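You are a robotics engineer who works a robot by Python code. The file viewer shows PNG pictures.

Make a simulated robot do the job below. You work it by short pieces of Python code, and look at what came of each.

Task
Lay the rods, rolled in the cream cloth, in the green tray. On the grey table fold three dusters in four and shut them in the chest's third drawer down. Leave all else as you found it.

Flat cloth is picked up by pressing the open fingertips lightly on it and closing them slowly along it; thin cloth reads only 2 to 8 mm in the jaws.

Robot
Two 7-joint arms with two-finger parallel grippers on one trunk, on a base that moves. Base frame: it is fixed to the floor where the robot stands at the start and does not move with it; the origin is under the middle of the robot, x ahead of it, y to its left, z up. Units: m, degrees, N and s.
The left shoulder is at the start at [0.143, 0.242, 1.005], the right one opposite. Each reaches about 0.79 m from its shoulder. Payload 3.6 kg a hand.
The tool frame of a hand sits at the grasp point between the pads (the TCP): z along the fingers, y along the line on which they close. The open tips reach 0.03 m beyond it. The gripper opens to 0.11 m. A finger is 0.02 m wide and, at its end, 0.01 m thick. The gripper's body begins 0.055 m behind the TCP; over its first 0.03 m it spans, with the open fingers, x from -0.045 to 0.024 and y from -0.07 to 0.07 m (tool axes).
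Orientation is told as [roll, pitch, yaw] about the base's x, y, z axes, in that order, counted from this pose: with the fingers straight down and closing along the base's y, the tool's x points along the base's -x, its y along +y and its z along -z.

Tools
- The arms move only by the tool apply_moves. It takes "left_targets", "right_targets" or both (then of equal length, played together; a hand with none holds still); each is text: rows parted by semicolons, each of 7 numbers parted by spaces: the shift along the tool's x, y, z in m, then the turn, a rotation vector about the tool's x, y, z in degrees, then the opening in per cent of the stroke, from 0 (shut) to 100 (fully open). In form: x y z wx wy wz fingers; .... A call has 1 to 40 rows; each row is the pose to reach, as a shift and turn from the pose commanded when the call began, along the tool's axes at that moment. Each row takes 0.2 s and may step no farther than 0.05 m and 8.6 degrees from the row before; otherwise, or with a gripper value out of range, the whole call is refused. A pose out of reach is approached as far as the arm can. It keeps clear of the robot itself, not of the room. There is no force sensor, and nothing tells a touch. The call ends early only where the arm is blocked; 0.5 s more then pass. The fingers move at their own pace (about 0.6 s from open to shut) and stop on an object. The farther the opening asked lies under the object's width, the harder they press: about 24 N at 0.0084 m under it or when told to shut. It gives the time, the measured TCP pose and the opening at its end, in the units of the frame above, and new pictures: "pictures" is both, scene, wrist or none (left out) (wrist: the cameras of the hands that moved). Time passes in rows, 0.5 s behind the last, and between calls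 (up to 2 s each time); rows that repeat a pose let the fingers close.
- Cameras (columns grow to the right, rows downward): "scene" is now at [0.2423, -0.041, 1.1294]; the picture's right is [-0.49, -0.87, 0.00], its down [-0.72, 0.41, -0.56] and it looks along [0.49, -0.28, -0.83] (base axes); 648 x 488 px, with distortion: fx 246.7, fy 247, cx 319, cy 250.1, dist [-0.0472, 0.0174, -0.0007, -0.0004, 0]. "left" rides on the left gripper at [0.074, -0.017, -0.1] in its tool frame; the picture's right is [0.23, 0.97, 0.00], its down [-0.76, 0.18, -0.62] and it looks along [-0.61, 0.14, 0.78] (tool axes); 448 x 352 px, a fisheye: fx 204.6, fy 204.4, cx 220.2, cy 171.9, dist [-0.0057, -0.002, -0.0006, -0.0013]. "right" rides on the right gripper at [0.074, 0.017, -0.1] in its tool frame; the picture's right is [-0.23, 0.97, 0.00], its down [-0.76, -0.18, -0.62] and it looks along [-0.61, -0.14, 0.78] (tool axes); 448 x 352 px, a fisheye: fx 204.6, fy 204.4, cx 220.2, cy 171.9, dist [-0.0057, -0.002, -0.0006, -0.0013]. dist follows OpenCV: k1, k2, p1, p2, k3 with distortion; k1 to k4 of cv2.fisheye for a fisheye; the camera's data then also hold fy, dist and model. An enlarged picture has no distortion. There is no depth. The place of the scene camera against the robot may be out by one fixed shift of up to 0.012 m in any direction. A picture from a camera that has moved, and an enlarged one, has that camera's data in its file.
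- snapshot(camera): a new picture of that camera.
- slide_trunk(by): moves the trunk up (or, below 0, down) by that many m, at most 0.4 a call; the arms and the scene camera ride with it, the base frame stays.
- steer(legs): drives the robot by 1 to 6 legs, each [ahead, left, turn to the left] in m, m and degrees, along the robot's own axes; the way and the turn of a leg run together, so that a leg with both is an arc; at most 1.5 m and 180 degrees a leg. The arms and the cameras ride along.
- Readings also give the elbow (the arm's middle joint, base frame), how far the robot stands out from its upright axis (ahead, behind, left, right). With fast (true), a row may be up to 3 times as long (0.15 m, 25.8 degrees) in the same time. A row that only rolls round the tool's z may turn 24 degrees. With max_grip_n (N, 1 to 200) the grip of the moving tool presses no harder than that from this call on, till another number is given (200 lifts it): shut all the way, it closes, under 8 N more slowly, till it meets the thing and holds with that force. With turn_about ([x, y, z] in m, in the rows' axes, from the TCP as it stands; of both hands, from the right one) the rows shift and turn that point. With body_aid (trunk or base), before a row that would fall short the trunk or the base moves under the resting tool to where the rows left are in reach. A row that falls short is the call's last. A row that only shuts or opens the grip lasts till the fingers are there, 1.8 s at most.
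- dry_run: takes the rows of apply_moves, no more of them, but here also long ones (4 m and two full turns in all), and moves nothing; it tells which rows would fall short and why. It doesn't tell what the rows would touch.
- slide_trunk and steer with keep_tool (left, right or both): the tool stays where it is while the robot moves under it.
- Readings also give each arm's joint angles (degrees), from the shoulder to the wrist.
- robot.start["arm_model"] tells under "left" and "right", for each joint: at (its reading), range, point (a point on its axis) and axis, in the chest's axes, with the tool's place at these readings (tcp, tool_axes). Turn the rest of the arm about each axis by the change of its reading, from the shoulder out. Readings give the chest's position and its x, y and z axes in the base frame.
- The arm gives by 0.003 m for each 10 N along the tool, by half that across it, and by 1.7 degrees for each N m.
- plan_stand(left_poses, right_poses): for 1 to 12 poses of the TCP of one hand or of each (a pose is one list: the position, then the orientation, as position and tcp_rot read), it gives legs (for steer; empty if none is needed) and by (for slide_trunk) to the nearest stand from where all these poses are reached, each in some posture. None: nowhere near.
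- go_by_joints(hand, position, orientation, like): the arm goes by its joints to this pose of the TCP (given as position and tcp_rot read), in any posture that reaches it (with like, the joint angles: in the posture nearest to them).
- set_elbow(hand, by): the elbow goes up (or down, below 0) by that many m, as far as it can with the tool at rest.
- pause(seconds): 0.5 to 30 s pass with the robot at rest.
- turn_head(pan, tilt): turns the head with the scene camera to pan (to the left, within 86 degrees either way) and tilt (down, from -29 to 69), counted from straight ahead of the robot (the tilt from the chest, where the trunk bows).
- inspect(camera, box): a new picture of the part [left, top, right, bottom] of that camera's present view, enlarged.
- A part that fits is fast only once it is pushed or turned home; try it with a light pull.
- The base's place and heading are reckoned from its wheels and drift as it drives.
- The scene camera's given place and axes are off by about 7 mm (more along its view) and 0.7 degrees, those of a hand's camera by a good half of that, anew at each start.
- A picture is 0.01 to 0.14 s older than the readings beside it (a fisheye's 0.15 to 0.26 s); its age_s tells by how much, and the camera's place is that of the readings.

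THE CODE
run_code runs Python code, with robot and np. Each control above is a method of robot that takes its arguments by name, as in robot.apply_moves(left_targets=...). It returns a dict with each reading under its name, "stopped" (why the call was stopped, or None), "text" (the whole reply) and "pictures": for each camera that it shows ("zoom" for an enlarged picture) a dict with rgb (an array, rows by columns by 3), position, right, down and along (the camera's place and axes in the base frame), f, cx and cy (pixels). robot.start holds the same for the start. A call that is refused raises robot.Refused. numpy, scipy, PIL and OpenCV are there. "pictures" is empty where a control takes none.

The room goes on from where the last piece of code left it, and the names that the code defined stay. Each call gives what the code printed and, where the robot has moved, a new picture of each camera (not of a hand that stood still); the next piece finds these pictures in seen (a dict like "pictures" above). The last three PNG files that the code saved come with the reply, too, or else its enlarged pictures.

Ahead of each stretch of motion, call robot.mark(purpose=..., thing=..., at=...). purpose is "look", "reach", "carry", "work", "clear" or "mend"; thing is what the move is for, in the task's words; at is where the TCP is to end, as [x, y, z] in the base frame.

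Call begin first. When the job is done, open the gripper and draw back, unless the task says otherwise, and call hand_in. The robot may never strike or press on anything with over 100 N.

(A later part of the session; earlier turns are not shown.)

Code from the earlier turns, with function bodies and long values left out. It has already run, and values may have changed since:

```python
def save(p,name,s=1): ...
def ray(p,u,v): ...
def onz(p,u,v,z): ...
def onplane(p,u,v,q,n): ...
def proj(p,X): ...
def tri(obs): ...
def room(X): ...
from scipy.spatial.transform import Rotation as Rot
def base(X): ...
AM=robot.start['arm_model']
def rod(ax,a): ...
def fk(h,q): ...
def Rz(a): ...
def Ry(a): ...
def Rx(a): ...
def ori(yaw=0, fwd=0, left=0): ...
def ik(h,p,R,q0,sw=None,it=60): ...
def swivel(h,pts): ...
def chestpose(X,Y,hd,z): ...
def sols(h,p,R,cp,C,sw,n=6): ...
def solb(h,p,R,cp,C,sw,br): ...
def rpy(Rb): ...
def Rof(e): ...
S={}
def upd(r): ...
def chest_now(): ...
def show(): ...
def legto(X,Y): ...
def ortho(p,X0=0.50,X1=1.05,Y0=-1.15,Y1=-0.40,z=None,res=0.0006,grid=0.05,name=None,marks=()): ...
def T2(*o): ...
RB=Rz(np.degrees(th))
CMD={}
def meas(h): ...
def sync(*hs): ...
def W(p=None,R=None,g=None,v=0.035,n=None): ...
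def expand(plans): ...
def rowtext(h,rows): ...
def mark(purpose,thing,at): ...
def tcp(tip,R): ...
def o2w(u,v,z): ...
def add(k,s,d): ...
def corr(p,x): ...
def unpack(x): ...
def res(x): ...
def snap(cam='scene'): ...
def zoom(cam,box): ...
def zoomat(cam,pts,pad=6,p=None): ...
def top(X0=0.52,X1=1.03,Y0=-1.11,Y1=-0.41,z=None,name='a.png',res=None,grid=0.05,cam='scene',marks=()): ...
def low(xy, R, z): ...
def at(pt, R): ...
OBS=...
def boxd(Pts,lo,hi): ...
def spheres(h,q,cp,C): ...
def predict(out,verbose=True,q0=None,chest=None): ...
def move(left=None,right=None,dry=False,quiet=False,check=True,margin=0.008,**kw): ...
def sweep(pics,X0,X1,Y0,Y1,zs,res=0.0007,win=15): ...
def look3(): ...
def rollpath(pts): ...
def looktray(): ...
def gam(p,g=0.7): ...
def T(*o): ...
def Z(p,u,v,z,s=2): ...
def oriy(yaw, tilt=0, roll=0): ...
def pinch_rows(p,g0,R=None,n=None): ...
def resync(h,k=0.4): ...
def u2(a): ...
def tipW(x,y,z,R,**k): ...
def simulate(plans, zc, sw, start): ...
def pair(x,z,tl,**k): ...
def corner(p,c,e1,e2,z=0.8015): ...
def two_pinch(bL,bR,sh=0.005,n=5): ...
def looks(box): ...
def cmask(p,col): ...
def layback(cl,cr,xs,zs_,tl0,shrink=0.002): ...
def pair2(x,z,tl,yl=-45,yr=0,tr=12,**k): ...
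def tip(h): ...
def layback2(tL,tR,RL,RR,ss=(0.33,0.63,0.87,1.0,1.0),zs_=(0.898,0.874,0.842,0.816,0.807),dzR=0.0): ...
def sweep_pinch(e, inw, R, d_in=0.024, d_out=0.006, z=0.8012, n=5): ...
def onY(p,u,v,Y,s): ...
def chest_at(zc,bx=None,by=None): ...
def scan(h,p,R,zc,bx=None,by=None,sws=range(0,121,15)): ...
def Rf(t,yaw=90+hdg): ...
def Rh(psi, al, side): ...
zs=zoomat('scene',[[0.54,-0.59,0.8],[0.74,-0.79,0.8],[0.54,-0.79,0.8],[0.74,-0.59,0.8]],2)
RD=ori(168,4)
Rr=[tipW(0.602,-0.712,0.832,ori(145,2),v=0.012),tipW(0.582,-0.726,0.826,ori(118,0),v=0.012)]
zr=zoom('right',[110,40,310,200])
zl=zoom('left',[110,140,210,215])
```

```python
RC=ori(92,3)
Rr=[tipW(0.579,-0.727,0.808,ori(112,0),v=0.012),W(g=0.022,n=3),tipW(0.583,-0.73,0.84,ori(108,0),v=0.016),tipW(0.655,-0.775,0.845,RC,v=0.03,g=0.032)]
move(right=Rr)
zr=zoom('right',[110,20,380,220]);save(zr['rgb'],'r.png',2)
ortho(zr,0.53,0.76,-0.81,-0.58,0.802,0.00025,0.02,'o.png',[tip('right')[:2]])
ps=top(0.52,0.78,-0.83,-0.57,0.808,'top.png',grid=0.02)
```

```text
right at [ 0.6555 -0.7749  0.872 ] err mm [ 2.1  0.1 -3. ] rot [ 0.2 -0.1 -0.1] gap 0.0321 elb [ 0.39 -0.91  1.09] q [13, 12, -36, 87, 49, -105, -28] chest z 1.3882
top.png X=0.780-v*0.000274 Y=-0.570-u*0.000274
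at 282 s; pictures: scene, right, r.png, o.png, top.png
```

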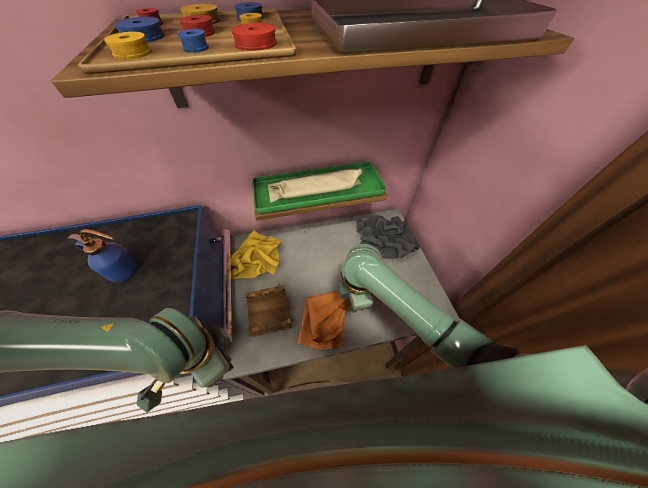

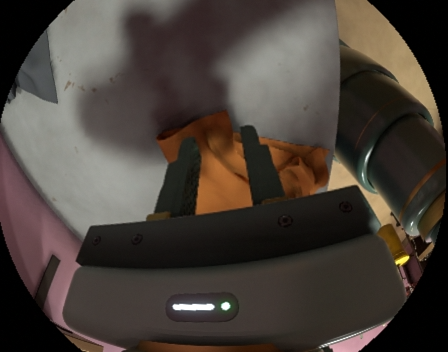

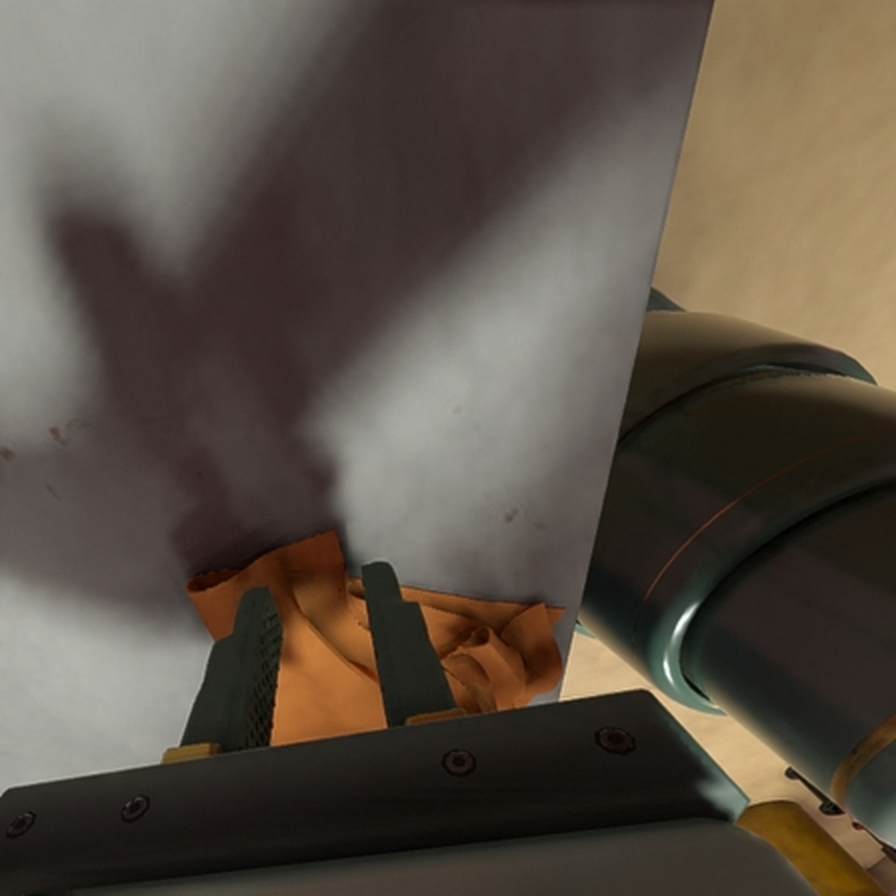

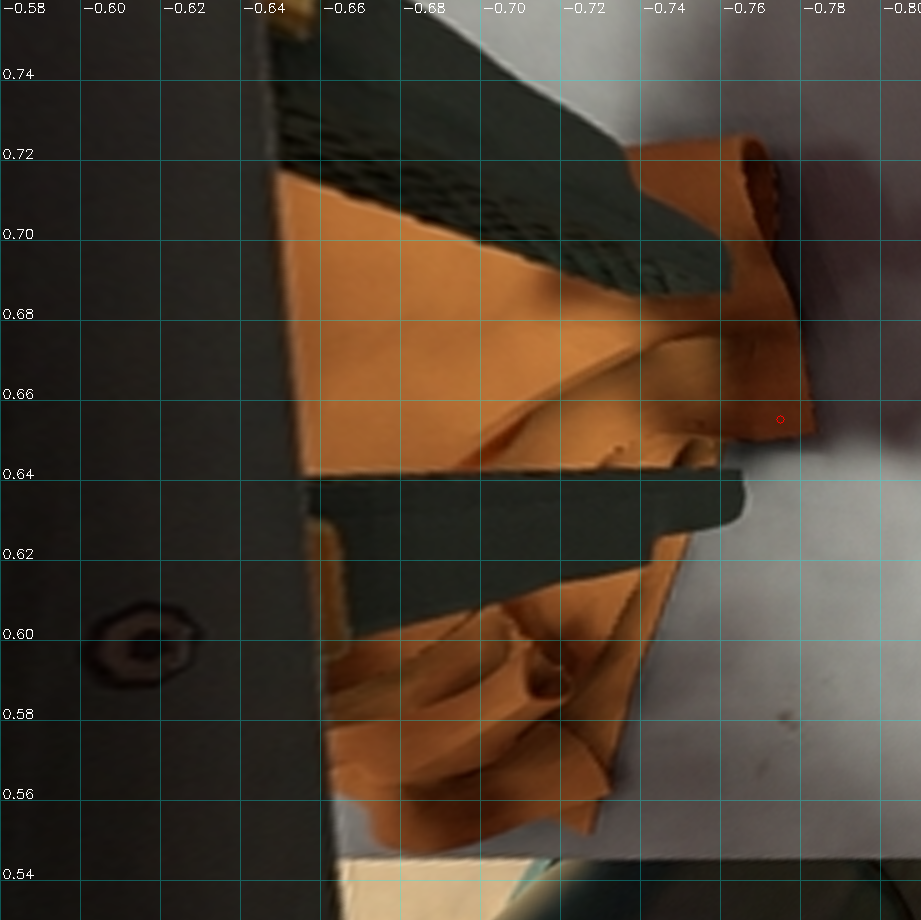

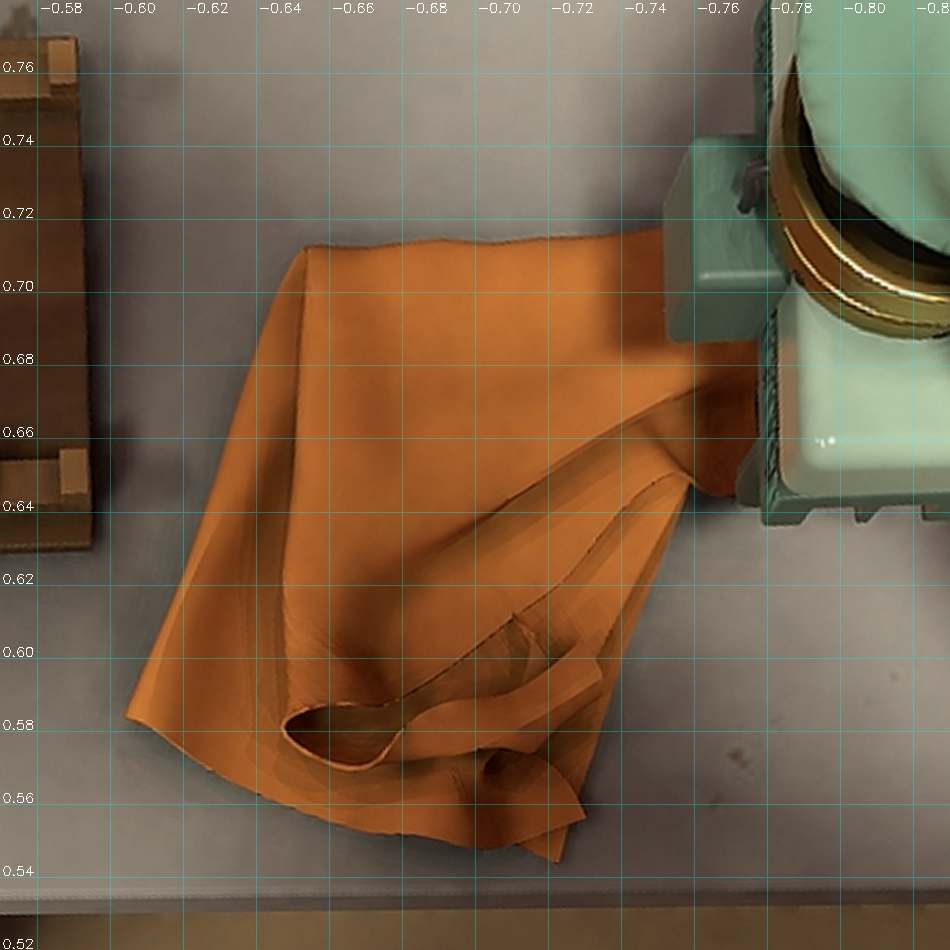

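```python
RC=ori(92,0)
p0,g0,rows=sweep_pinch([0.651,-0.775],np.array([1.0,0.03]),RC,d_in=0.026,d_out=0.006,z=0.8008)
move(right=[W(p0+[0,0,0.012],RC,v=0.02),W(p0+[0,0,0.005],n=1)])
e=meas('right')[0]-CMD['right'][0]
for w in rows:
    if w['p'] is not None: w['p']=w['p']-e*[1,1,0.7]
move(right=rows)
move(right=[tipW(0.665,-0.772,0.83,ori(90,4),v=0.015),tipW(0.63,-0.757,0.842,ori(84,10),v=0.018)])
zr=zoom('right',[110,40,330,200]);save(zr['rgb'],'r.png',2)
zl=zoom('left',[100,130,215,215]);save(zl['rgb'],'l.png',2)
```

```text
right at [ 0.6604 -0.7748  0.8371] err mm [-0.6 -0.1  1.3] rot [-0.2 -0.2 -0.2] gap 0.0321 elb [ 0.41 -0.9   1.1 ] q [17, 10, -38, 75, 47, -98, -33] chest z 1.3882
right at [ 0.6761 -0.774   0.8321] err mm [1.5 0.2 3. ] rot [ 0.1 -0.4 -0. ] gap 0.0024 elb [ 0.42 -0.9   1.1 ] q [19, 9, -38, 71, 47, -95, -35] chest z 1.3893
right at [ 0.6242 -0.7575  0.8711] err mm [-0.6 -0.5 -0.4] rot [-0.  -0.   0.2] gap 0.0024 elb [ 0.35 -0.91  1.08] q [5, 13, -37, 96, 37, -99, -20] chest z 1.3887
at 286 s; pictures: scene, right, r.png, l.png
```

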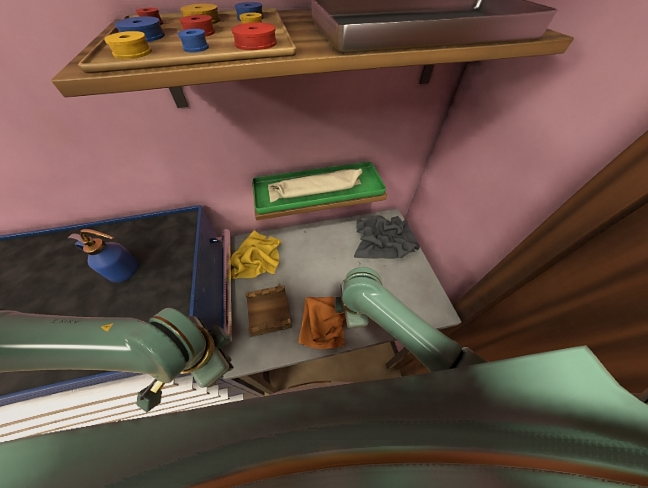

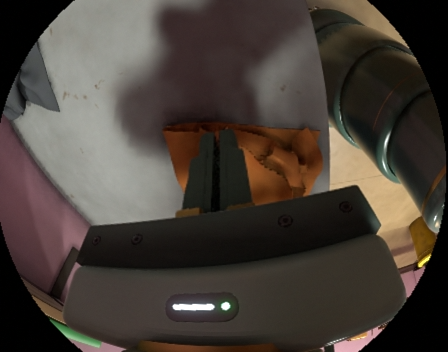

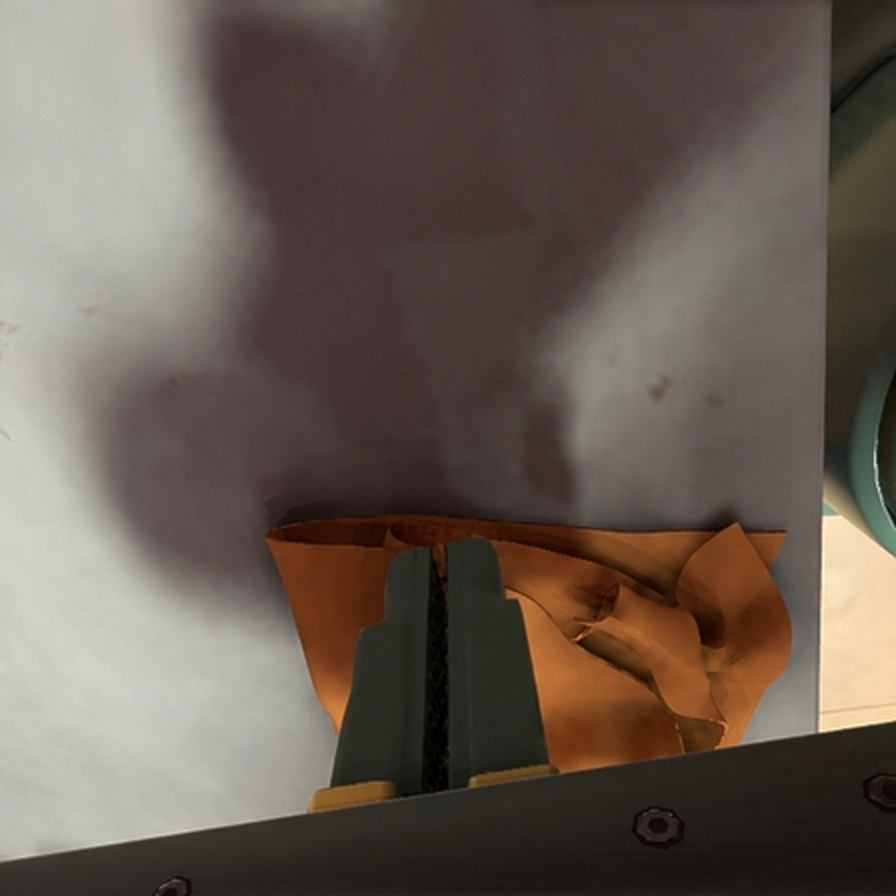

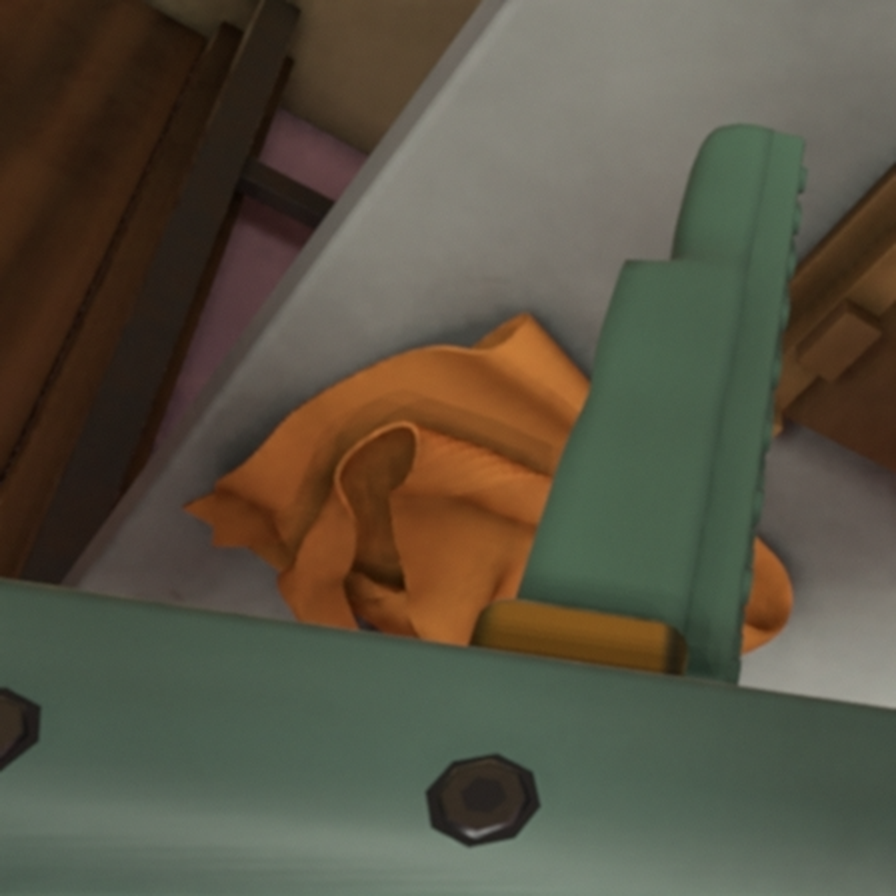

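```python
Rr=[tipW(0.60,-0.741,0.838,ori(78,18),v=0.015),tipW(0.58,-0.731,0.822,ori(74,22),v=0.012),tipW(0.577,-0.729,0.812,ori(74,22),v=0.01),W(g=0.022,n=3),tipW(0.570,-0.729,0.85,ori(74,18),v=0.016),tipW(0.62,-0.80,0.90,ori(80,10),v=0.035),tipW(0.68,-0.86,0.93,ori(85,12),v=0.035,g=0.034)]
move(right=Rr)
ps=top(0.52,0.78,-0.83,-0.57,0.808,'top.png',grid=0.02)
zl=zoom('left',[100,130,215,215]);save(zl['rgb'],'l.png',2)
pr=snap('right');save(pr['rgb'],'r.png',2)
```

```text
right at [ 0.6744 -0.8617  0.9608] err mm [ 0.6 -1.7  1.5] rot [-0.3 -0.  -0.1] gap 0.0338 elb [ 0.37 -0.96  1.1 ] q [8, 20, -20, 107, 55, -116, -26] chest z 1.3886
top.png X=0.780-v*0.000274 Y=-0.570-u*0.000274
at 296 s; pictures: scene, right, top.png, l.png, r.png
```

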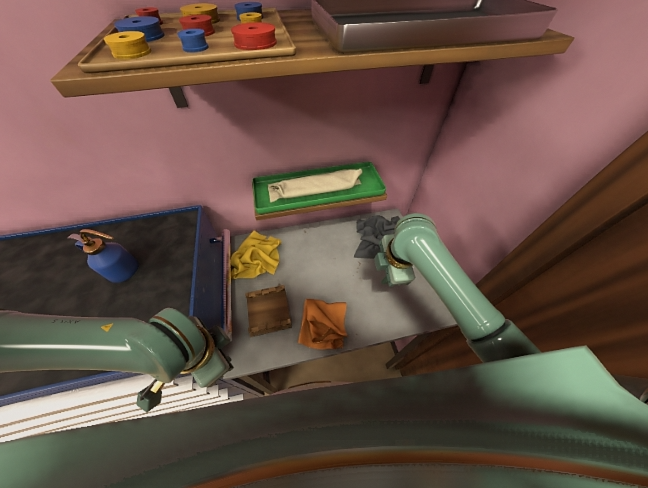

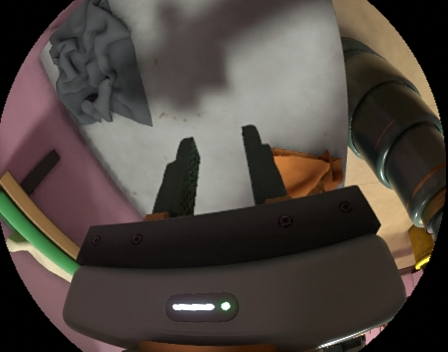

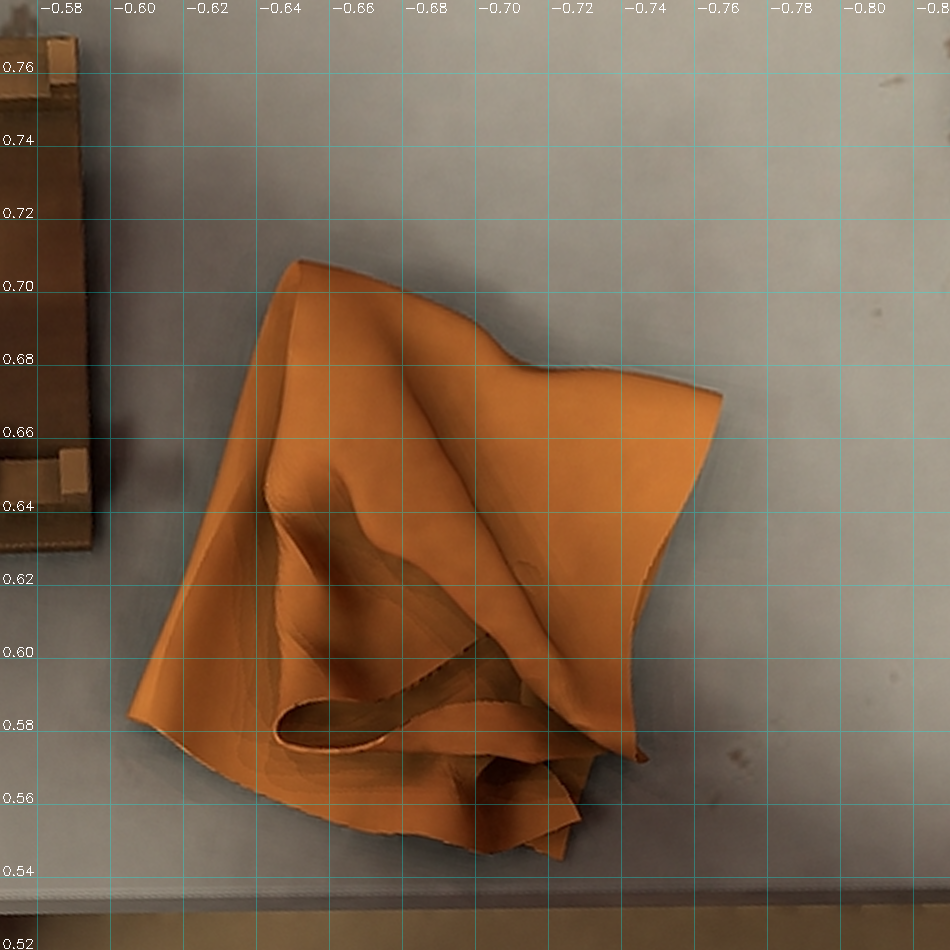

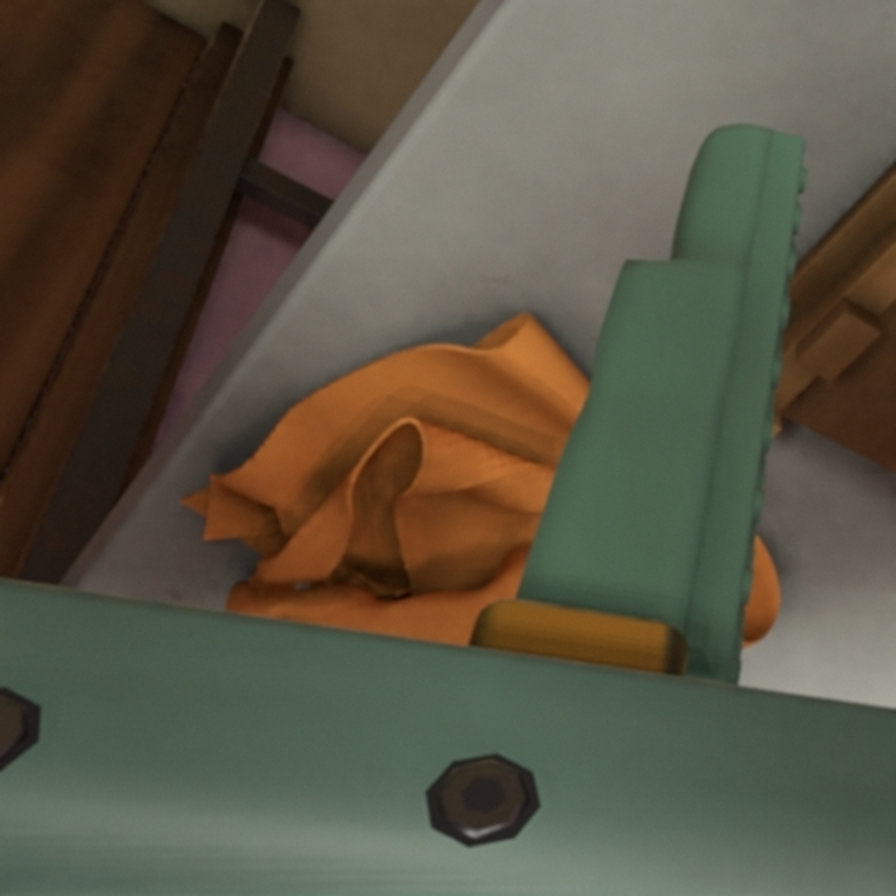

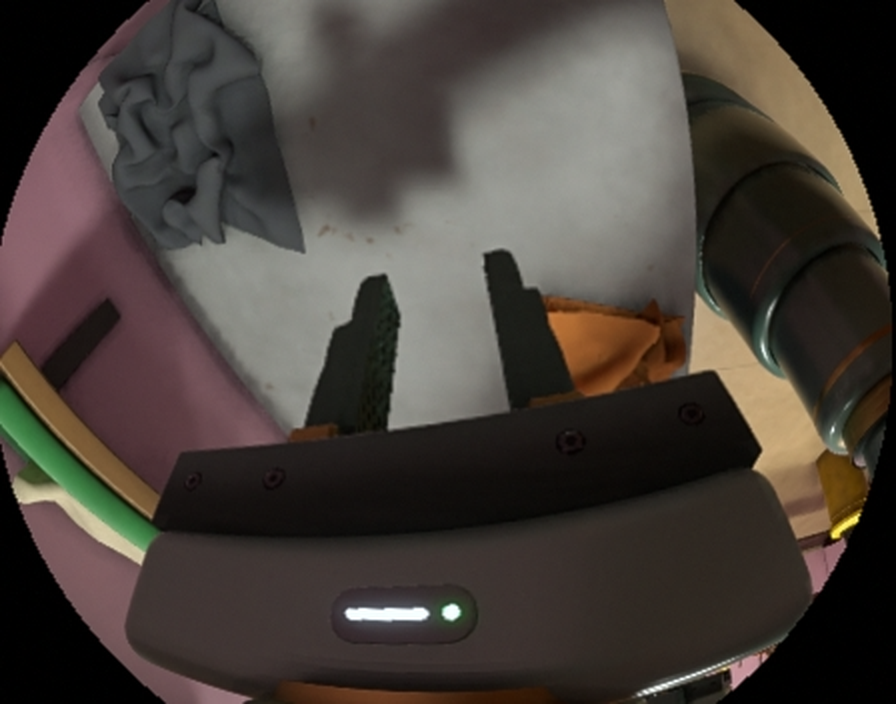

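```python
def mid_R(Ra,Rb,s): return Ra@Rot.from_rotvec(s*Rot.from_matrix(Ra.T@Rb).as_rotvec()).as_matrix()
RH=Rh(8,38,90)
for name,L in {
 'a':[tipW(0.50,-0.33,0.99,ori(-25,8),v=0.045),tipW(0.46,-0.18,0.98,ori(25,10),v=0.045),tipW(0.46,-0.06,0.95,ori(70,25),v=0.045),tipW(0.48,-0.02,0.92,RH,v=0.045,g=0.06)],
 'b':[tipW(0.47,-0.40,0.95,ori(-30,8),v=0.045),tipW(0.43,-0.25,0.93,ori(10,10),v=0.045),tipW(0.45,-0.10,0.92,ori(60,25),v=0.045),tipW(0.48,-0.02,0.92,RH,v=0.045,g=0.06)],
}.items():
    print(name);move(left=L,dry=True)
    out=expand({'left':L});cp,C=chest_now();q=np.array(S['left_joint angles'])
    for i,(p,R,g) in enumerate(out['left']):
        q,ok=ik('left',C.T@(base(p)-cp),C.T@RB@R,q,None,30)
        if i%3==0 or i==len(out['left'])-1: print(i,q.round().astype(int),spheres('left',q,cp,C)[5,:3].round(2),round(swivel('left',fk('left',q)[2])))
```

```text
a
 pred left 23 rows bad [2, 3, 4, 5, 6, 7, 19, 20, 21, 22] elbow [ 0.15 -0.15  1.27] [ 0.52 -0.06  1.43] q [50, 54, -147, 90, -1, -96, 75] [113, 140, -108, 144, 61, 19, 135]
  left hand would fall short: row 4, 5, 6, 7, 8, 9 (row 4: joint 4 at its end (1 is at the shoulder); short by 0.027 m and 7.0 degrees; another posture of the arm reaches the last pose; with body_aid the robot looks for a place from which the rows are in reach)
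0 [  57   54 -108  139   61  -96   75] [ 0.52 -0.15  1.27] 90
3 [  54   74 -108  144   54  -86   82] [ 0.44 -0.09  1.31] 105
6 [  51   91 -109  144   45  -68   86] [ 0.37 -0.06  1.37] 123
9 [  50  104 -111  140   41  -50   91] [ 0.32 -0.06  1.41] 135
12 [  52  111 -116  131   39  -32   97] [ 0.28 -0.07  1.43] 143
15 [  63  115 -128  118   34  -13  106] [ 0.26 -0.08  1.42] 145
18 [  82  119 -144  106   34    1  110] [ 0.22 -0.09  1.39] 141
21 [ 105  133 -147   94   18   15  120] [ 0.17 -0.12  1.32] 119
22 [ 113  140 -147   90   -1   19  135] [ 0.15 -0.15  1.28] 110
b
 pred left 22 rows bad [4, 15, 16, 17, 18, 19, 20, 21] elbow [ 0.14 -0.18  1.25] [ 0.52 -0.06  1.4 ] q [35, 51, -147, 89, -51, -98, 79] [120, 147, -109, 144, 59, 22, 172]
  left hand would fall short: row 17, 18, 19, 20, 21, 22 (row 17: joint 3, 7 at its end (1 is at the shoulder); short by 0.011 m and 6.0 degrees; another posture of the arm reaches the last pose; with body_aid the robot looks for a place from which the rows are in reach)
0 [  55   51 -109  139   59  -98   79] [ 0.52 -0.16  1.25] 88
3 [  45   60 -110  144   46  -96  100] [ 0.47 -0.12  1.25] 91
6 [  38   81 -112  142   26  -71  107] [ 0.4  -0.07  1.32] 135
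9 [  35   94 -114  134    8  -46  124] [ 0.35 -0.06  1.38] 159
12 [  41  100 -122  124  -17  -30  157] [ 0.33 -0.06  1.4 ] 165
15 [  76  111 -147  112  -30  -14  172] [ 0.26 -0.07  1.39] 152
18 [ 103  134 -147  101  -44    8  172] [ 0.16 -0.13  1.32] 119
21 [ 120  147 -147   89  -43   22  166] [ 0.14 -0.18  1.25] 102
at 296 s; pictures: scene
```

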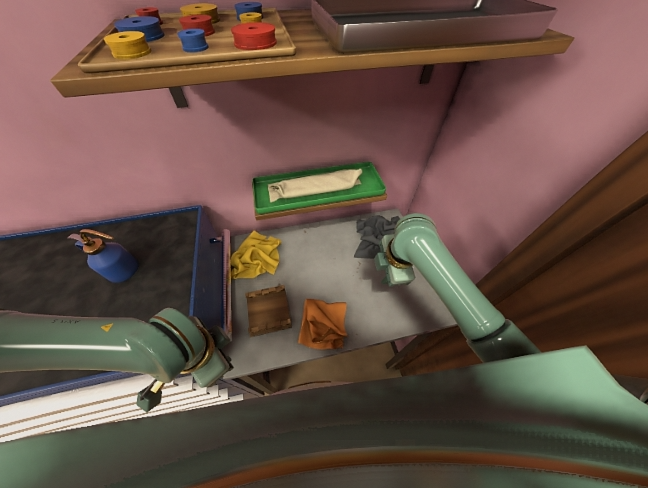

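```python
def allsol(h,p,R,zc,sws,bx=None,by=None,brs=(-1,)):
    cp,C,b=chest_at(zc,bx,by);o=[];rg=np.array(AM[h]['range'])
    pl_=C.T@(base(p)-cp);Rl=C.T@RB@R
    for sw in sws:
        got=[]
        for q1,q3 in((40,-80),(0,0),(-20,60)):
          for q5,q7 in((90,60),(90,-90)):
            q,ok=ik(h,pl_,Rl,[q1,20,q3,90,q5,-80,q7],sw,40)
            if ok and not any(np.abs(q-g).max()<5 for g in got): got.append(q)
            if got: break
          if got: break
        for q in got:
            A=spheres(h,q,cp,C);d={n:(boxd(A[:,:3],lo,hi)-A[:,3]).min() for n,(lo,hi) in OBS.items()};n=min(d,key=d.get)
            tor=(np.linalg.norm(A[3:,:2]-b[:2],axis=1)-A[3:,3]).min()
            print('  sw',sw,q.round().astype(int).tolist(),A[5,:3].round(2).tolist(),n,round(d[n],3),'torso',round(tor,2))
for zc in(1.22,):
  for nm,t,R in[('pick',[0.675,-0.69,0.801],ori(-107,0)),('up',[0.62,-0.62,0.93],ori(-80,5)),('gap',[0.48,-0.45,0.92],ori(-45,0)),('over',[0.43,-0.30,0.86],ori(0,0)),('lay1',[0.44,-0.2,0.67],ori(0,0,-15)),('lay2',[0.44,0.08,0.67],ori(0,0,-5)),('handle',[0.545,-0.02,0.735],RH)]:
    print(zc,nm);allsol('left',tcp(t,R),R,zc,(15,35,55,75,95))
```

```text
1.22 pick
  sw 15 [30, -11, -46, 88, 66, -144, 3] [0.5, -0.47, 0.95] chest 0.031 torso 0.18
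  sw 35 [41, -3, -60, 88, 78, -135, 11] [0.55, -0.43, 0.97] chest -0.018 torso 0.22
  sw 55 [53, 2, -74, 88, 86, -121, 14] [0.6, -0.41, 1.0] chest -0.026 torso 0.25
  sw 75 [66, 4, -90, 88, 92, -105, 14] [0.64, -0.4, 1.05] chest 0.02 torso 0.27
  sw 95 [79, 2, -106, 88, 97, -87, 13] [0.67, -0.42, 1.11] chest 0.079 torso 0.27
1.22 up
  sw 75 [74, 15, -83, 123, 114, -132, 75] [0.66, -0.34, 1.09] can 0.059 torso 0.24
  sw 95 [91, 15, -98, 123, 108, -106, 66] [0.68, -0.34, 1.18] can 0.036 torso 0.24
1.22 gap
1.22 over
1.22 lay1
  sw 15 [-14, -5, 57, 104, 68, -124, -9] [0.27, -0.38, 0.92] handles 0.025 torso 0.18
  sw 35 [-26, 4, 44, 104, 74, -111, -2] [0.22, -0.32, 0.95] handles 0.025 torso 0.21
  sw 55 [-36, 16, 33, 104, 78, -96, 3] [0.2, -0.26, 0.99] handles 0.025 torso 0.25
  sw 75 [-43, 30, 23, 104, 80, -79, 6] [0.2, -0.2, 1.03] handles 0.025 torso 0.28
  sw 95 [-49, 44, 13, 104, 81, -62, 10] [0.22, -0.15, 1.07] handles 0.025 torso 0.32
1.22 lay2
  sw 15 [1, 38, 68, 40, 51, -96, -45] [0.37, -0.16, 0.99] handles 0.025 torso 0.31
  sw 35 [-7, 41, 54, 40, 66, -91, -41] [0.35, -0.15, 1.0] handles 0.025 torso 0.32
  sw 55 [-13, 46, 40, 40, 81, -84, -38] [0.34, -0.14, 1.02] handles 0.025 torso 0.33
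  sw 75 [-19, 52, 25, 40, 96, -76, -38] [0.33, -0.12, 1.04] handles 0.025 torso 0.33
  sw 95 [-22, 58, 9, 40, 111, -67, -40] [0.34, -0.11, 1.06] handles 0.025 torso 0.34
1.22 handle
  sw 15 [-9, 5, 75, 85, 91, -80, 35] [0.3, -0.32, 0.92] handles -0.002 torso 0.22
  sw 35 [-22, 10, 62, 85, 98, -63, 34] [0.25, -0.29, 0.95] handles -0.002 torso 0.23
  sw 55 [-33, 17, 49, 85, 106, -46, 30] [0.21, -0.26, 0.98] handles -0.002 torso 0.25
  sw 75 [-42, 27, 37, 85, 122, -30, 19] [0.19, -0.21, 1.02] handles -0.002 torso 0.28
  sw 95 [-50, 38, 26, 85, 158, -18, -11] [0.2, -0.17, 1.07] handles -0.002 torso 0.31
at 296 s; pictures: none, as the robot has not moved
```

```python
def allsol(h,p,R,zc,sws,bx=None,by=None):
    cp,C,b=chest_at(zc,bx,by);pl_=C.T@(base(p)-cp);Rl=C.T@RB@R
    for sw in sws:
        got=None
        for q1,q3 in((40,-80),(0,0),(-20,60),(-10,-40)):
          for q5,q7 in((90,60),(90,-90)):
            q,ok=ik(h,pl_,Rl,[q1,20,q3,90,q5,-80,q7],sw,40)
            if ok: got=q;break
          if got is not None: break
        if got is not None:
            q=got;A=spheres(h,q,cp,C);d={n:(boxd(A[:,:3],lo,hi)-A[:,3]).min() for n,(lo,hi) in OBS.items()};n=min(d,key=d.get)
            tor=(np.linalg.norm(A[3:,:2]-b[:2],axis=1)-A[3:,3]).min()
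            print('  sw',sw,q.round().astype(int).tolist(),A[5,:3].round(2).tolist(),n,round(d[n],3),'torso',round(tor,2))
for zc in(1.33,):
  for nm,t,R in[('pick',[0.675,-0.69,0.801],ori(-107,0)),('up',[0.60,-0.60,0.88],ori(-80,5)),('gap',[0.47,-0.46,0.86],ori(-45,5)),('over',[0.44,-0.33,0.82],ori(-10,0)),('lay1',[0.44,-0.2,0.67],ori(0,0,-15)),('lay2',[0.44,0.0,0.67],ori(0,0,5)),('handle',[0.545,-0.12,0.735],RH),('pulled',[0.32,-0.12,0.735],RH)]:
    print(zc,nm);allsol('left',tcp(t,R),R,zc,(-20,0,15,35,55,75,95))
```

```text
1.33 pick
  sw 0 [23, -18, -35, 61, 32, -106, -31] [0.46, -0.5, 1.06] table 0.079 torso 0.14
  sw 15 [28, -12, -47, 61, 43, -105, -24] [0.49, -0.47, 1.07] chest 0.078 torso 0.17
  sw 35 [36, -7, -63, 61, 58, -100, -16] [0.52, -0.45, 1.08] chest 0.064 torso 0.19
  sw 55 [46, -4, -80, 61, 70, -93, -10] [0.56, -0.44, 1.1] chest 0.078 torso 0.21
  sw 75 [55, -3, -97, 61, 81, -82, -7] [0.59, -0.44, 1.14] table 0.079 torso 0.22
  sw 95 [65, -6, -114, 61, 92, -71, -7] [0.61, -0.45, 1.17] table 0.079 torso 0.22
1.33 up
  sw -20 [-5, -16, -28, 109, 27, -131, -9] [0.33, -0.48, 1.03] chest 0.112 torso 0.08
  sw 0 [4, -3, -39, 109, 47, -138, 13] [0.37, -0.41, 1.02] chest 0.108 torso 0.16
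  sw 15 [12, 5, -48, 109, 59, -138, 26] [0.42, -0.37, 1.02] chest 0.076 torso 0.19
  sw 35 [25, 14, -63, 109, 70, -130, 38] [0.48, -0.33, 1.05] chest 0.042 torso 0.22
  sw 55 [41, 19, -80, 109, 75, -118, 45] [0.54, -0.31, 1.09] chest 0.057 torso 0.22
  sw 75 [57, 20, -98, 109, 78, -102, 50] [0.6, -0.32, 1.15] chest 0.112 torso 0.22
  sw 95 [73, 15, -115, 109, 80, -85, 54] [0.64, -0.34, 1.21] can 0.09 torso 0.22
1.33 gap
  sw -20 [-36, 0, -18, 135, 25, -114, 9] [0.17, -0.37, 1.07] chest 0.037 torso 0.15
  sw 0 [-29, 17, -28, 135, 35, -118, 30] [0.22, -0.29, 1.06] chest 0.037 torso 0.15
  sw 15 [-21, 28, -38, 135, 42, -119, 45] [0.26, -0.24, 1.06] chest 0.037 torso 0.15
  sw 35 [-5, 40, -55, 135, 48, -116, 62] [0.34, -0.19, 1.08] chest 0.037 torso 0.15
  sw 55 [18, 47, -80, 135, 52, -110, 77] [0.42, -0.17, 1.1] chest 0.037 torso 0.15
  sw 75 [44, 46, -109, 135, 53, -101, 91] [0.51, -0.18, 1.14] chest 0.037 torso 0.15
  sw 95 [64, 37, -131, 135, 52, -91, 105] [0.58, -0.22, 1.18] chest 0.037 torso 0.15
1.33 over
  sw 0 [-35, -16, 22, 130, 36, -108, 1] [0.18, -0.44, 1.08] handles 0.03 torso 0.14
  sw 15 [-39, -4, 14, 130, 40, -106, 14] [0.16, -0.38, 1.08] handles 0.03 torso 0.19
  sw 35 [-42, 13, 4, 130, 44, -102, 31] [0.16, -0.29, 1.09] handles 0.03 torso 0.24
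  sw 55 [-42, 31, -6, 130, 46, -96, 46] [0.19, -0.21, 1.12] handles 0.03 torso 0.25
  sw 75 [-37, 48, -18, 130, 46, -88, 61] [0.24, -0.15, 1.15] handles 0.03 torso 0.25
  sw 95 [-22, 63, -41, 130, 44, -80, 77] [0.32, -0.11, 1.18] handles 0.03 torso 0.25
1.33 lay1
  sw -20 [9, -8, 85, 75, 26, -99, -49] [0.38, -0.39, 1.02] handles 0.025 torso 0.18
  sw 0 [-2, -5, 67, 75, 40, -98, -36] [0.33, -0.38, 1.02] handles 0.025 torso 0.18
  sw 15 [-10, -1, 55, 75, 48, -95, -28] [0.3, -0.35, 1.02] handles 0.025 torso 0.19
  sw 35 [-18, 7, 39, 75, 58, -88, -20] [0.26, -0.31, 1.03] handles 0.025 torso 0.22
  sw 55 [-24, 17, 24, 75, 67, -78, -13] [0.24, -0.27, 1.06] handles 0.025 torso 0.25
  sw 75 [-28, 29, 9, 75, 74, -66, -8] [0.24, -0.22, 1.08] handles 0.025 torso 0.28
  sw 95 [-28, 40, -7, 75, 81, -53, -4] [0.26, -0.17, 1.11] handles 0.025 torso 0.3
1.33 lay2
  sw -20 [12, 17, 91, 46, 7, -69, -63] [0.4, -0.26, 1.04] handles 0.025 torso 0.26
  sw 0 [5, 18, 75, 46, 21, -70, -53] [0.37, -0.26, 1.04] handles 0.025 torso 0.26
  sw 15 [-1, 20, 63, 46, 31, -69, -47] [0.35, -0.25, 1.04] handles 0.025 torso 0.26
  sw 35 [-8, 24, 47, 46, 43, -66, -39] [0.33, -0.23, 1.05] handles 0.025 torso 0.27
  sw 55 [-13, 30, 31, 46, 55, -61, -32] [0.31, -0.2, 1.07] handles 0.025 torso 0.28
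  sw 75 [-16, 37, 14, 46, 66, -54, -26] [0.31, -0.18, 1.09] handles 0.025 torso 0.3
  sw 95 [-17, 45, -4, 46, 77, -45, -22] [0.31, -0.16, 1.11] handles 0.025 torso 0.31
1.33 handle
  sw -20 [10, -8, 99, 74, 74, -84, 7] [0.38, -0.39, 1.02] handles -0.002 torso 0.18
  sw 0 [-1, -8, 82, 74, 82, -72, 10] [0.33, -0.39, 1.02] handles -0.002 torso 0.17
  sw 15 [-10, -6, 68, 74, 88, -61, 11] [0.29, -0.38, 1.02] handles -0.002 torso 0.18
  sw 35 [-20, 0, 51, 74, -108, 47, 166] [0.25, -0.35, 1.03] handles -0.002 torso 0.2
  sw 55 [-28, 9, 36, 74, -87, 32, 169] [0.22, -0.31, 1.05] handles -0.002 torso 0.22
  sw 75 [-33, 19, 21, 74, -55, 19, 158] [0.21, -0.26, 1.08] handles -0.003 torso 0.25
  sw 95 [-36, 30, 5, 74, -163, -14, -62] [0.21, -0.21, 1.1] handles -0.002 torso 0.28
1.33 pulled
  sw 0 [-2, 3, 131, 59, 85, -117, 1] [0.3, -0.34, 1.02] handles 0.173 torso 0.2
  sw 15 [-8, -1, 118, 59, -156, 108, 111] [0.28, -0.35, 1.03] handles 0.199 torso 0.19
  sw 35 [-17, -4, 100, 59, -133, 96, 121] [0.24, -0.36, 1.04] handles 0.223 torso 0.19
  sw 55 [-27, -4, 81, 59, -111, 83, 127] [0.2, -0.36, 1.05] handles 0.222 torso 0.19
  sw 75 [-36, -1, 63, 59, -88, 70, 129] [0.17, -0.35, 1.08] handles 0.223 torso 0.2
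  sw 95 [-43, 4, 46, 59, 148, -60, -21] [0.14, -0.32, 1.1] handles 0.223 torso 0.22
at 296 s; pictures: none, as the robot has not moved
```

```python
L=[tipW(0.475,-0.46,0.925,ori(-40,5),v=0.03,g=0.055)]
Rr=[tipW(0.74,-0.865,0.94,ori(70,18),v=0.03)]
move(left=L,right=Rr,dry=True)
mark('reach','third drawer',tcp([0.50,-0.12,0.77],RH))
move(left=L,right=Rr)
r=upd(robot.slide_trunk(by=-0.058));sync();show()
r=upd(robot.set_elbow(hand='left',by=-0.10));sync();show()
```

```text
pred left 3 rows bad [] elbow [ 0.51 -0.18  1.21] [ 0.53 -0.18  1.24] q [46, 45, -110, 135, 56, -100, 80] [54, 47, -109, 136, 61, -99, 96]
 pred right 3 rows bad [] elbow [ 0.38 -0.95  1.1 ] [ 0.4  -0.94  1.1 ] q [10, 16, -20, 99, 48, -113, -24] [14, 18, -18, 104, 53, -107, -20]
  every row is in reach
left at [ 0.4732 -0.459   0.9553] err mm [0.8 1.  0.4] rot [0.3 0.3 0.2] gap 0.0554 elb [ 0.51 -0.18  1.21] q [46, 45, -110, 135, 56, -100, 96] chest z 1.3892
right at [ 0.7303 -0.8639  0.9703] err mm [-0.4  1.1  1.8] rot [-0.2  0.   0.1] gap 0.0338 elb [ 0.4  -0.94  1.1 ] q [14, 16, -18, 99, 48, -107, -19] chest z 1.3892
t 298.4 stop None base [ 0.2955 -0.6162] -3.7 chest [ 0.3129 -0.6152  1.3321] out [0.491, 0.311, 0.515, 0.436]
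  left [ 0.4695 -0.4587  0.897 ] z [ 0.08  0.   -1.  ] y [0.64 0.77 0.06] gap 0.0554 elb [ 0.439 -0.171  1.11 ] q [22.0, 47.0, -84.0, 136.0, 54.0, -111.0, 85.0] sw 57
  right [ 0.7313 -0.8653  0.9111] z [ 0.31 -0.   -0.95] y [-0.89  0.34 -0.29] gap 0.0338 elb [ 0.412 -0.983  1.063] q [18.0, 25.0, -29.0, 101.0, 54.0, -103.0, -11.0] sw 36
t 299.8 stop None base [ 0.2955 -0.6162] -3.7 chest [ 0.3129 -0.6162  1.3323] out [0.491, 0.311, 0.473, 0.436]
  left [ 0.4694 -0.4586  0.8966] z [ 0.08  0.   -1.  ] y [0.64 0.77 0.05] gap 0.0554 elb [ 0.301 -0.215  1.064] q [-14.0, 34.0, -45.0, 136.0, 48.0, -121.0, 60.0] sw 24
  right [ 0.7288 -0.8655  0.9107] z [ 0.31 -0.   -0.95] y [-0.9   0.34 -0.29] gap 0.0338 elb [ 0.411 -0.986  1.058] q [18.0, 25.0, -29.0, 101.0, 54.0, -103.0, -11.0] sw 36
at 300 s; pictures: scene, right, left
```

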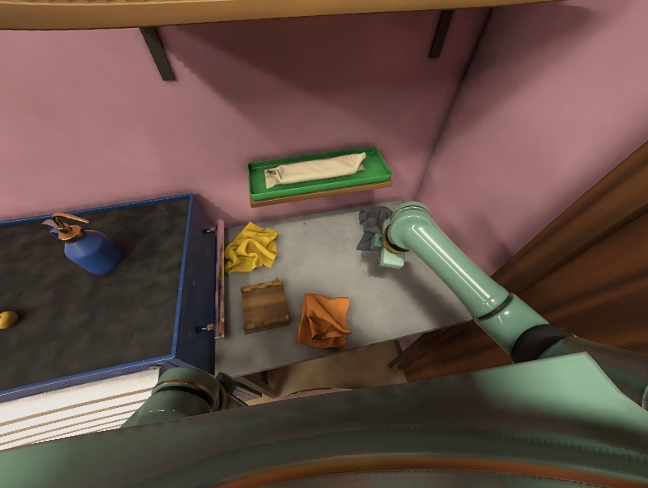

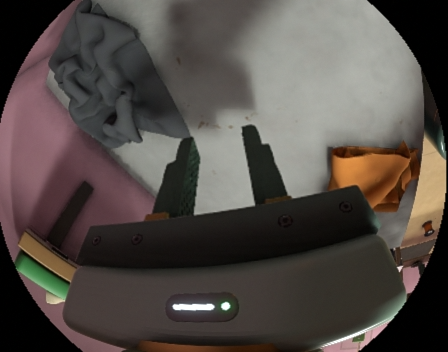

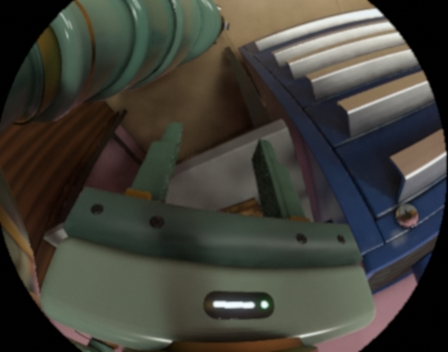

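```python
zl=zoom('left',[250,10,448,230]);save(zl['rgb'],'l.png',2.5)
import cv2
def drawpts(p,pts,name,s=2.5):
    im=cv2.resize(np.ascontiguousarray(p['rgb']),None,fx=s,fy=s,interpolation=cv2.INTER_CUBIC)
    for u,v in proj(p,[base(x) for x in pts]): cv2.circle(im,(int((u+.5)*s),int((v+.5)*s)),4,(255,0,0),1)
    save(im,name,1)
pts=[[x,-0.342,z] for z0 in(0.936,0.840,0.744,0.648) for x,z in((0.555,z0),(0.522,z0),(0.522,z0-0.024))]
drawpts(zl,pts,'l.png')
L=[tipW(0.44,-0.33,0.84,ori(0,5),v=0.04),tipW(0.44,-0.20,0.80,ori(50,22),v=0.04),tipW(0.485,-0.125,0.775,RH,v=0.035)]
move(left=L,dry=True)
move(left=L+[tipW(0.545,-0.12,0.735,RH),tipW(0.32,-0.12,0.735,RH)],dry=True)
```

```text
pred left 19 rows bad [] elbow [ 0.15 -0.21  1.09] [ 0.29 -0.11  1.23] q [-64, 29, -42, 86, 16, -113, 63] [-18, 59, 10, 137, 45, 16, 102]
  tight {('left', 'handles'): (0.029, 'hand', 1)}
  every row is in reach
 pred left 29 rows bad [] elbow [ 0.14 -0.23  1.09] [ 0.29 -0.11  1.23] q [-64, 26, -42, 58, 7, -113, 63] [-18, 59, 10, 137, 45, 52, 103]
  tight {('left', 'chest'): (0.029, 'hand', 21), ('left', 'handles'): (-0.002, 'hand', 21)}
  every row is in reach
at 300 s; pictures: scene, l.png
```

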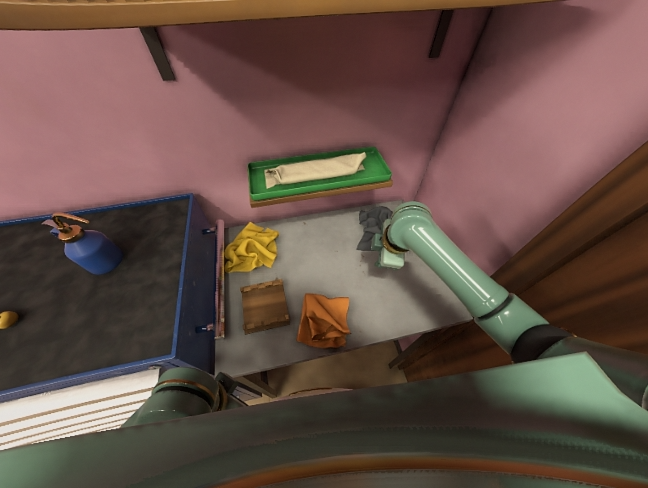

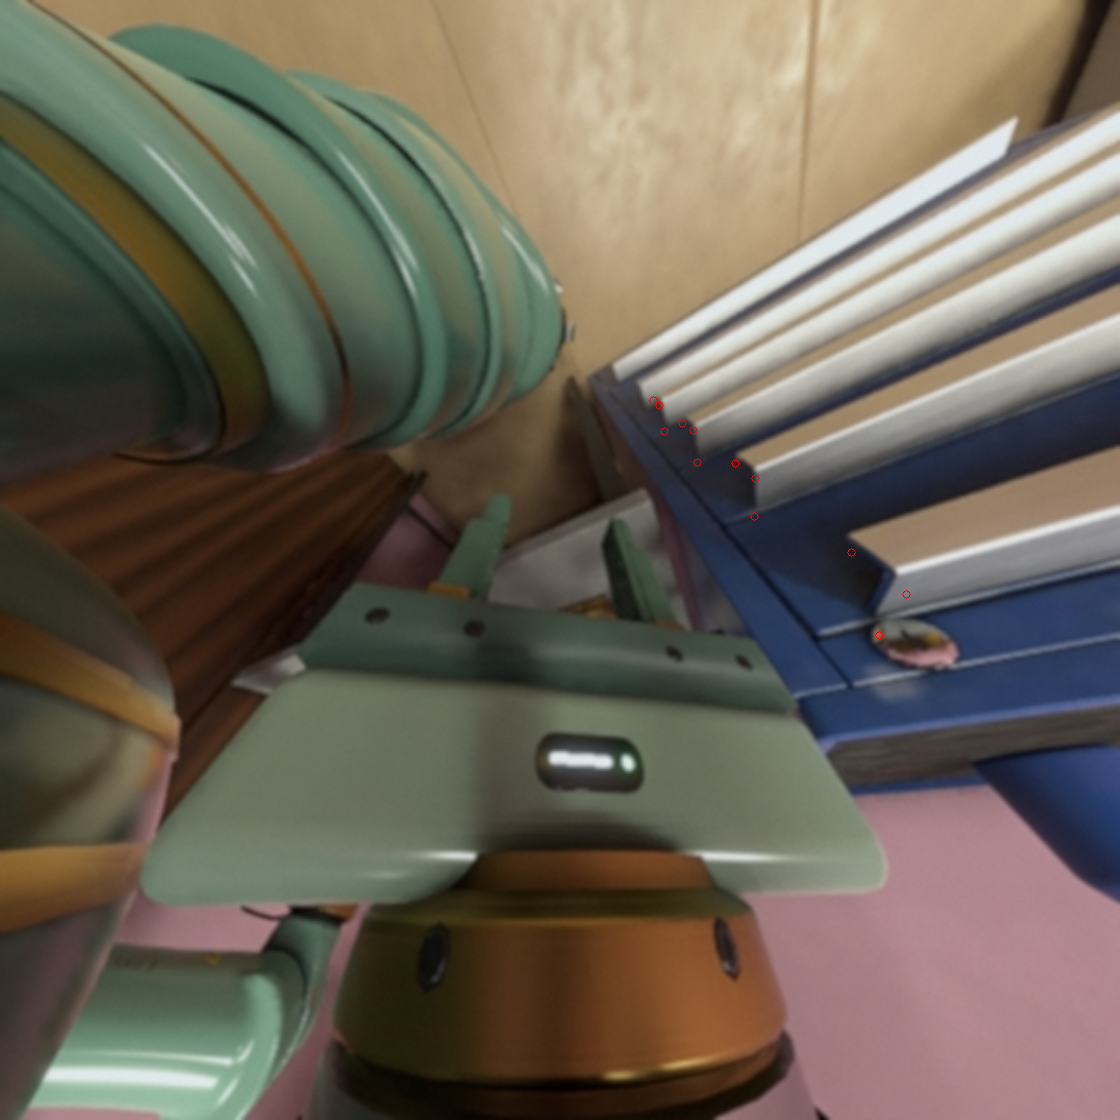

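```python
def simq(h,plan,q0,start=None,zc=None,every=3,pr=True):
    cp,C=chest_now() if zc is None else chest_at(zc)[:2]
    old=list(CMD[h])
    if start is not None: CMD[h]=[np.array(start[0]),start[1],0.0]
    out=expand({h:plan})[h];CMD[h]=old;q=np.array(q0,float);Q=[];bad=[]
    for i,(p,R,g) in enumerate(out):
        q,ok=ik(h,C.T@(base(p)-cp),C.T@RB@R,q,None,30);Q.append(q)
        if not ok: bad.append(i)
        if pr and(i%every==0 or i==len(out)-1): print('  ',i,q.round().astype(int),spheres(h,q,cp,C)[5,:3].round(2),round(swivel(h,fk(h,q)[2])),ok)
    return np.array(Q),bad,out[-1]
def resw(h,q,pose,sw,zc=None):
    cp,C=chest_now() if zc is None else chest_at(zc)[:2];s0=swivel(h,fk(h,q)[2])
    for s in np.linspace(s0,sw,8)[1:]: q,ok=ik(h,C.T@(base(pose[0])-cp),C.T@RB@pose[1],q,s,30)
    return q,ok
L1=[tipW(0.44,-0.33,0.84,ori(0,5),v=0.04),tipW(0.44,-0.24,0.79,ori(50,10),v=0.04)]
Q,bad,last=simq('left',L1,S['left_joint angles'])
for sw in(0,20):
  q,ok=resw('left',Q[-1],last,sw);print('sw',sw,q.round(),ok)
  for Y,psi,al in((-0.15,5,26),(-0.15,20,26)):
    R=Rh(psi,al,90);print(Y,psi,al)
    simq('left',[tipW(0.49,Y-0.01,0.76,R),tipW(0.542,Y,0.727,R),tipW(0.32,Y,0.727,R)],q,last,every=4)
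```

```text
0 [ -18   39  -42  137   45 -113   63] [ 0.29 -0.19  1.09] 33 True
   3 [-33  52 -29 136  39 -89  75] [ 0.27 -0.13  1.15] 72 True
   6 [-45  56 -17 131  35 -72  87] [ 0.25 -0.12  1.19] 100 True
   9 [-51  53  -8 124  34 -61  96] [ 0.22 -0.12  1.2 ] 108 True
   11 [-53  49  -3 119  34 -55 101] [ 0.21 -0.13  1.19] 109 True
sw 0 [ -13.  -23.   64.  119.   42. -100.   16.] False
-0.15 5 26
   0 [-20 -23  59 116  51 -93  22] [ 0.24 -0.47  1.05] 14 False
   4 [-19 -18  68  99  79 -79  11] [ 0.24 -0.44  1.05] 27 True
   8 [-14 -12  76  73 111 -77  -3] [ 0.26 -0.41  1.03] 28 True
   12 [-12  -6  79  58 114 -80 -11] [ 0.28 -0.37  1.03] 28 True
   16 [-21   0  85  41 127 -96 -17] [ 0.23 -0.34  1.05] 52 True
   17 [ -23    4   86   32  130 -101  -20] [ 0.22 -0.32  1.05] 55 True
-0.15 20 26
   0 [-22 -23  57 117  49 -91  23] [ 0.23 -0.47  1.05] 15 False
   4 [-21 -23  65 103  71 -70  14] [ 0.23 -0.46  1.05] 27 True
   8 [-15 -21  73  85 102 -60  -3] [ 0.26 -0.45  1.04] 29 True
   12 [ -8 -14  77  67 112 -60 -14] [ 0.29 -0.42  1.03] 16 True
   16 [-18 -12  83  58 126 -76 -16] [ 0.24 -0.41  1.04] 52 True
   18 [-23  -8  85  47 133 -85 -19] [ 0.21 -0.38  1.05] 61 True
sw 20 [-28. -18.  46. 119.  46. -93.  32.] True
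-0.15 5 26
   0 [-29 -17  49 116  52 -87  29] [ 0.2  -0.44  1.06] 26 True
   4 [-28 -14  57  99  81 -69  13] [ 0.2  -0.42  1.06] 40 True
   8 [-20 -10  66  73 117 -69  -6] [ 0.24 -0.4   1.04] 39 True
   12 [-16  -4  69  58 121 -73 -14] [ 0.26 -0.37  1.03] 38 True
   16 [-24   1  75  41 135 -91 -20] [ 0.21 -0.34  1.05] 62 True
   17 [-26   4  77  32 138 -97 -22] [ 0.21 -0.32  1.06] 65 True
-0.15 20 26
   0 [-29 -18  48 117  50 -86  30] [ 0.2  -0.44  1.06] 24 True
   4 [-28 -19  56 103  72 -63  17] [ 0.2  -0.45  1.06] 37 True
   8 [-21 -19  64  85 106 -52  -5] [ 0.23 -0.44  1.05] 37 True
   12 [-12 -13  69  67 117 -54 -17] [ 0.27 -0.41  1.03] 24 True
   16 [-22 -11  76  58 131 -71 -19] [ 0.22 -0.4   1.04] 59 True
   18 [-25  -8  79  47 139 -82 -21] [ 0.2  -0.38  1.05] 68 True
at 300 s; pictures: none, as the robot has not moved
```

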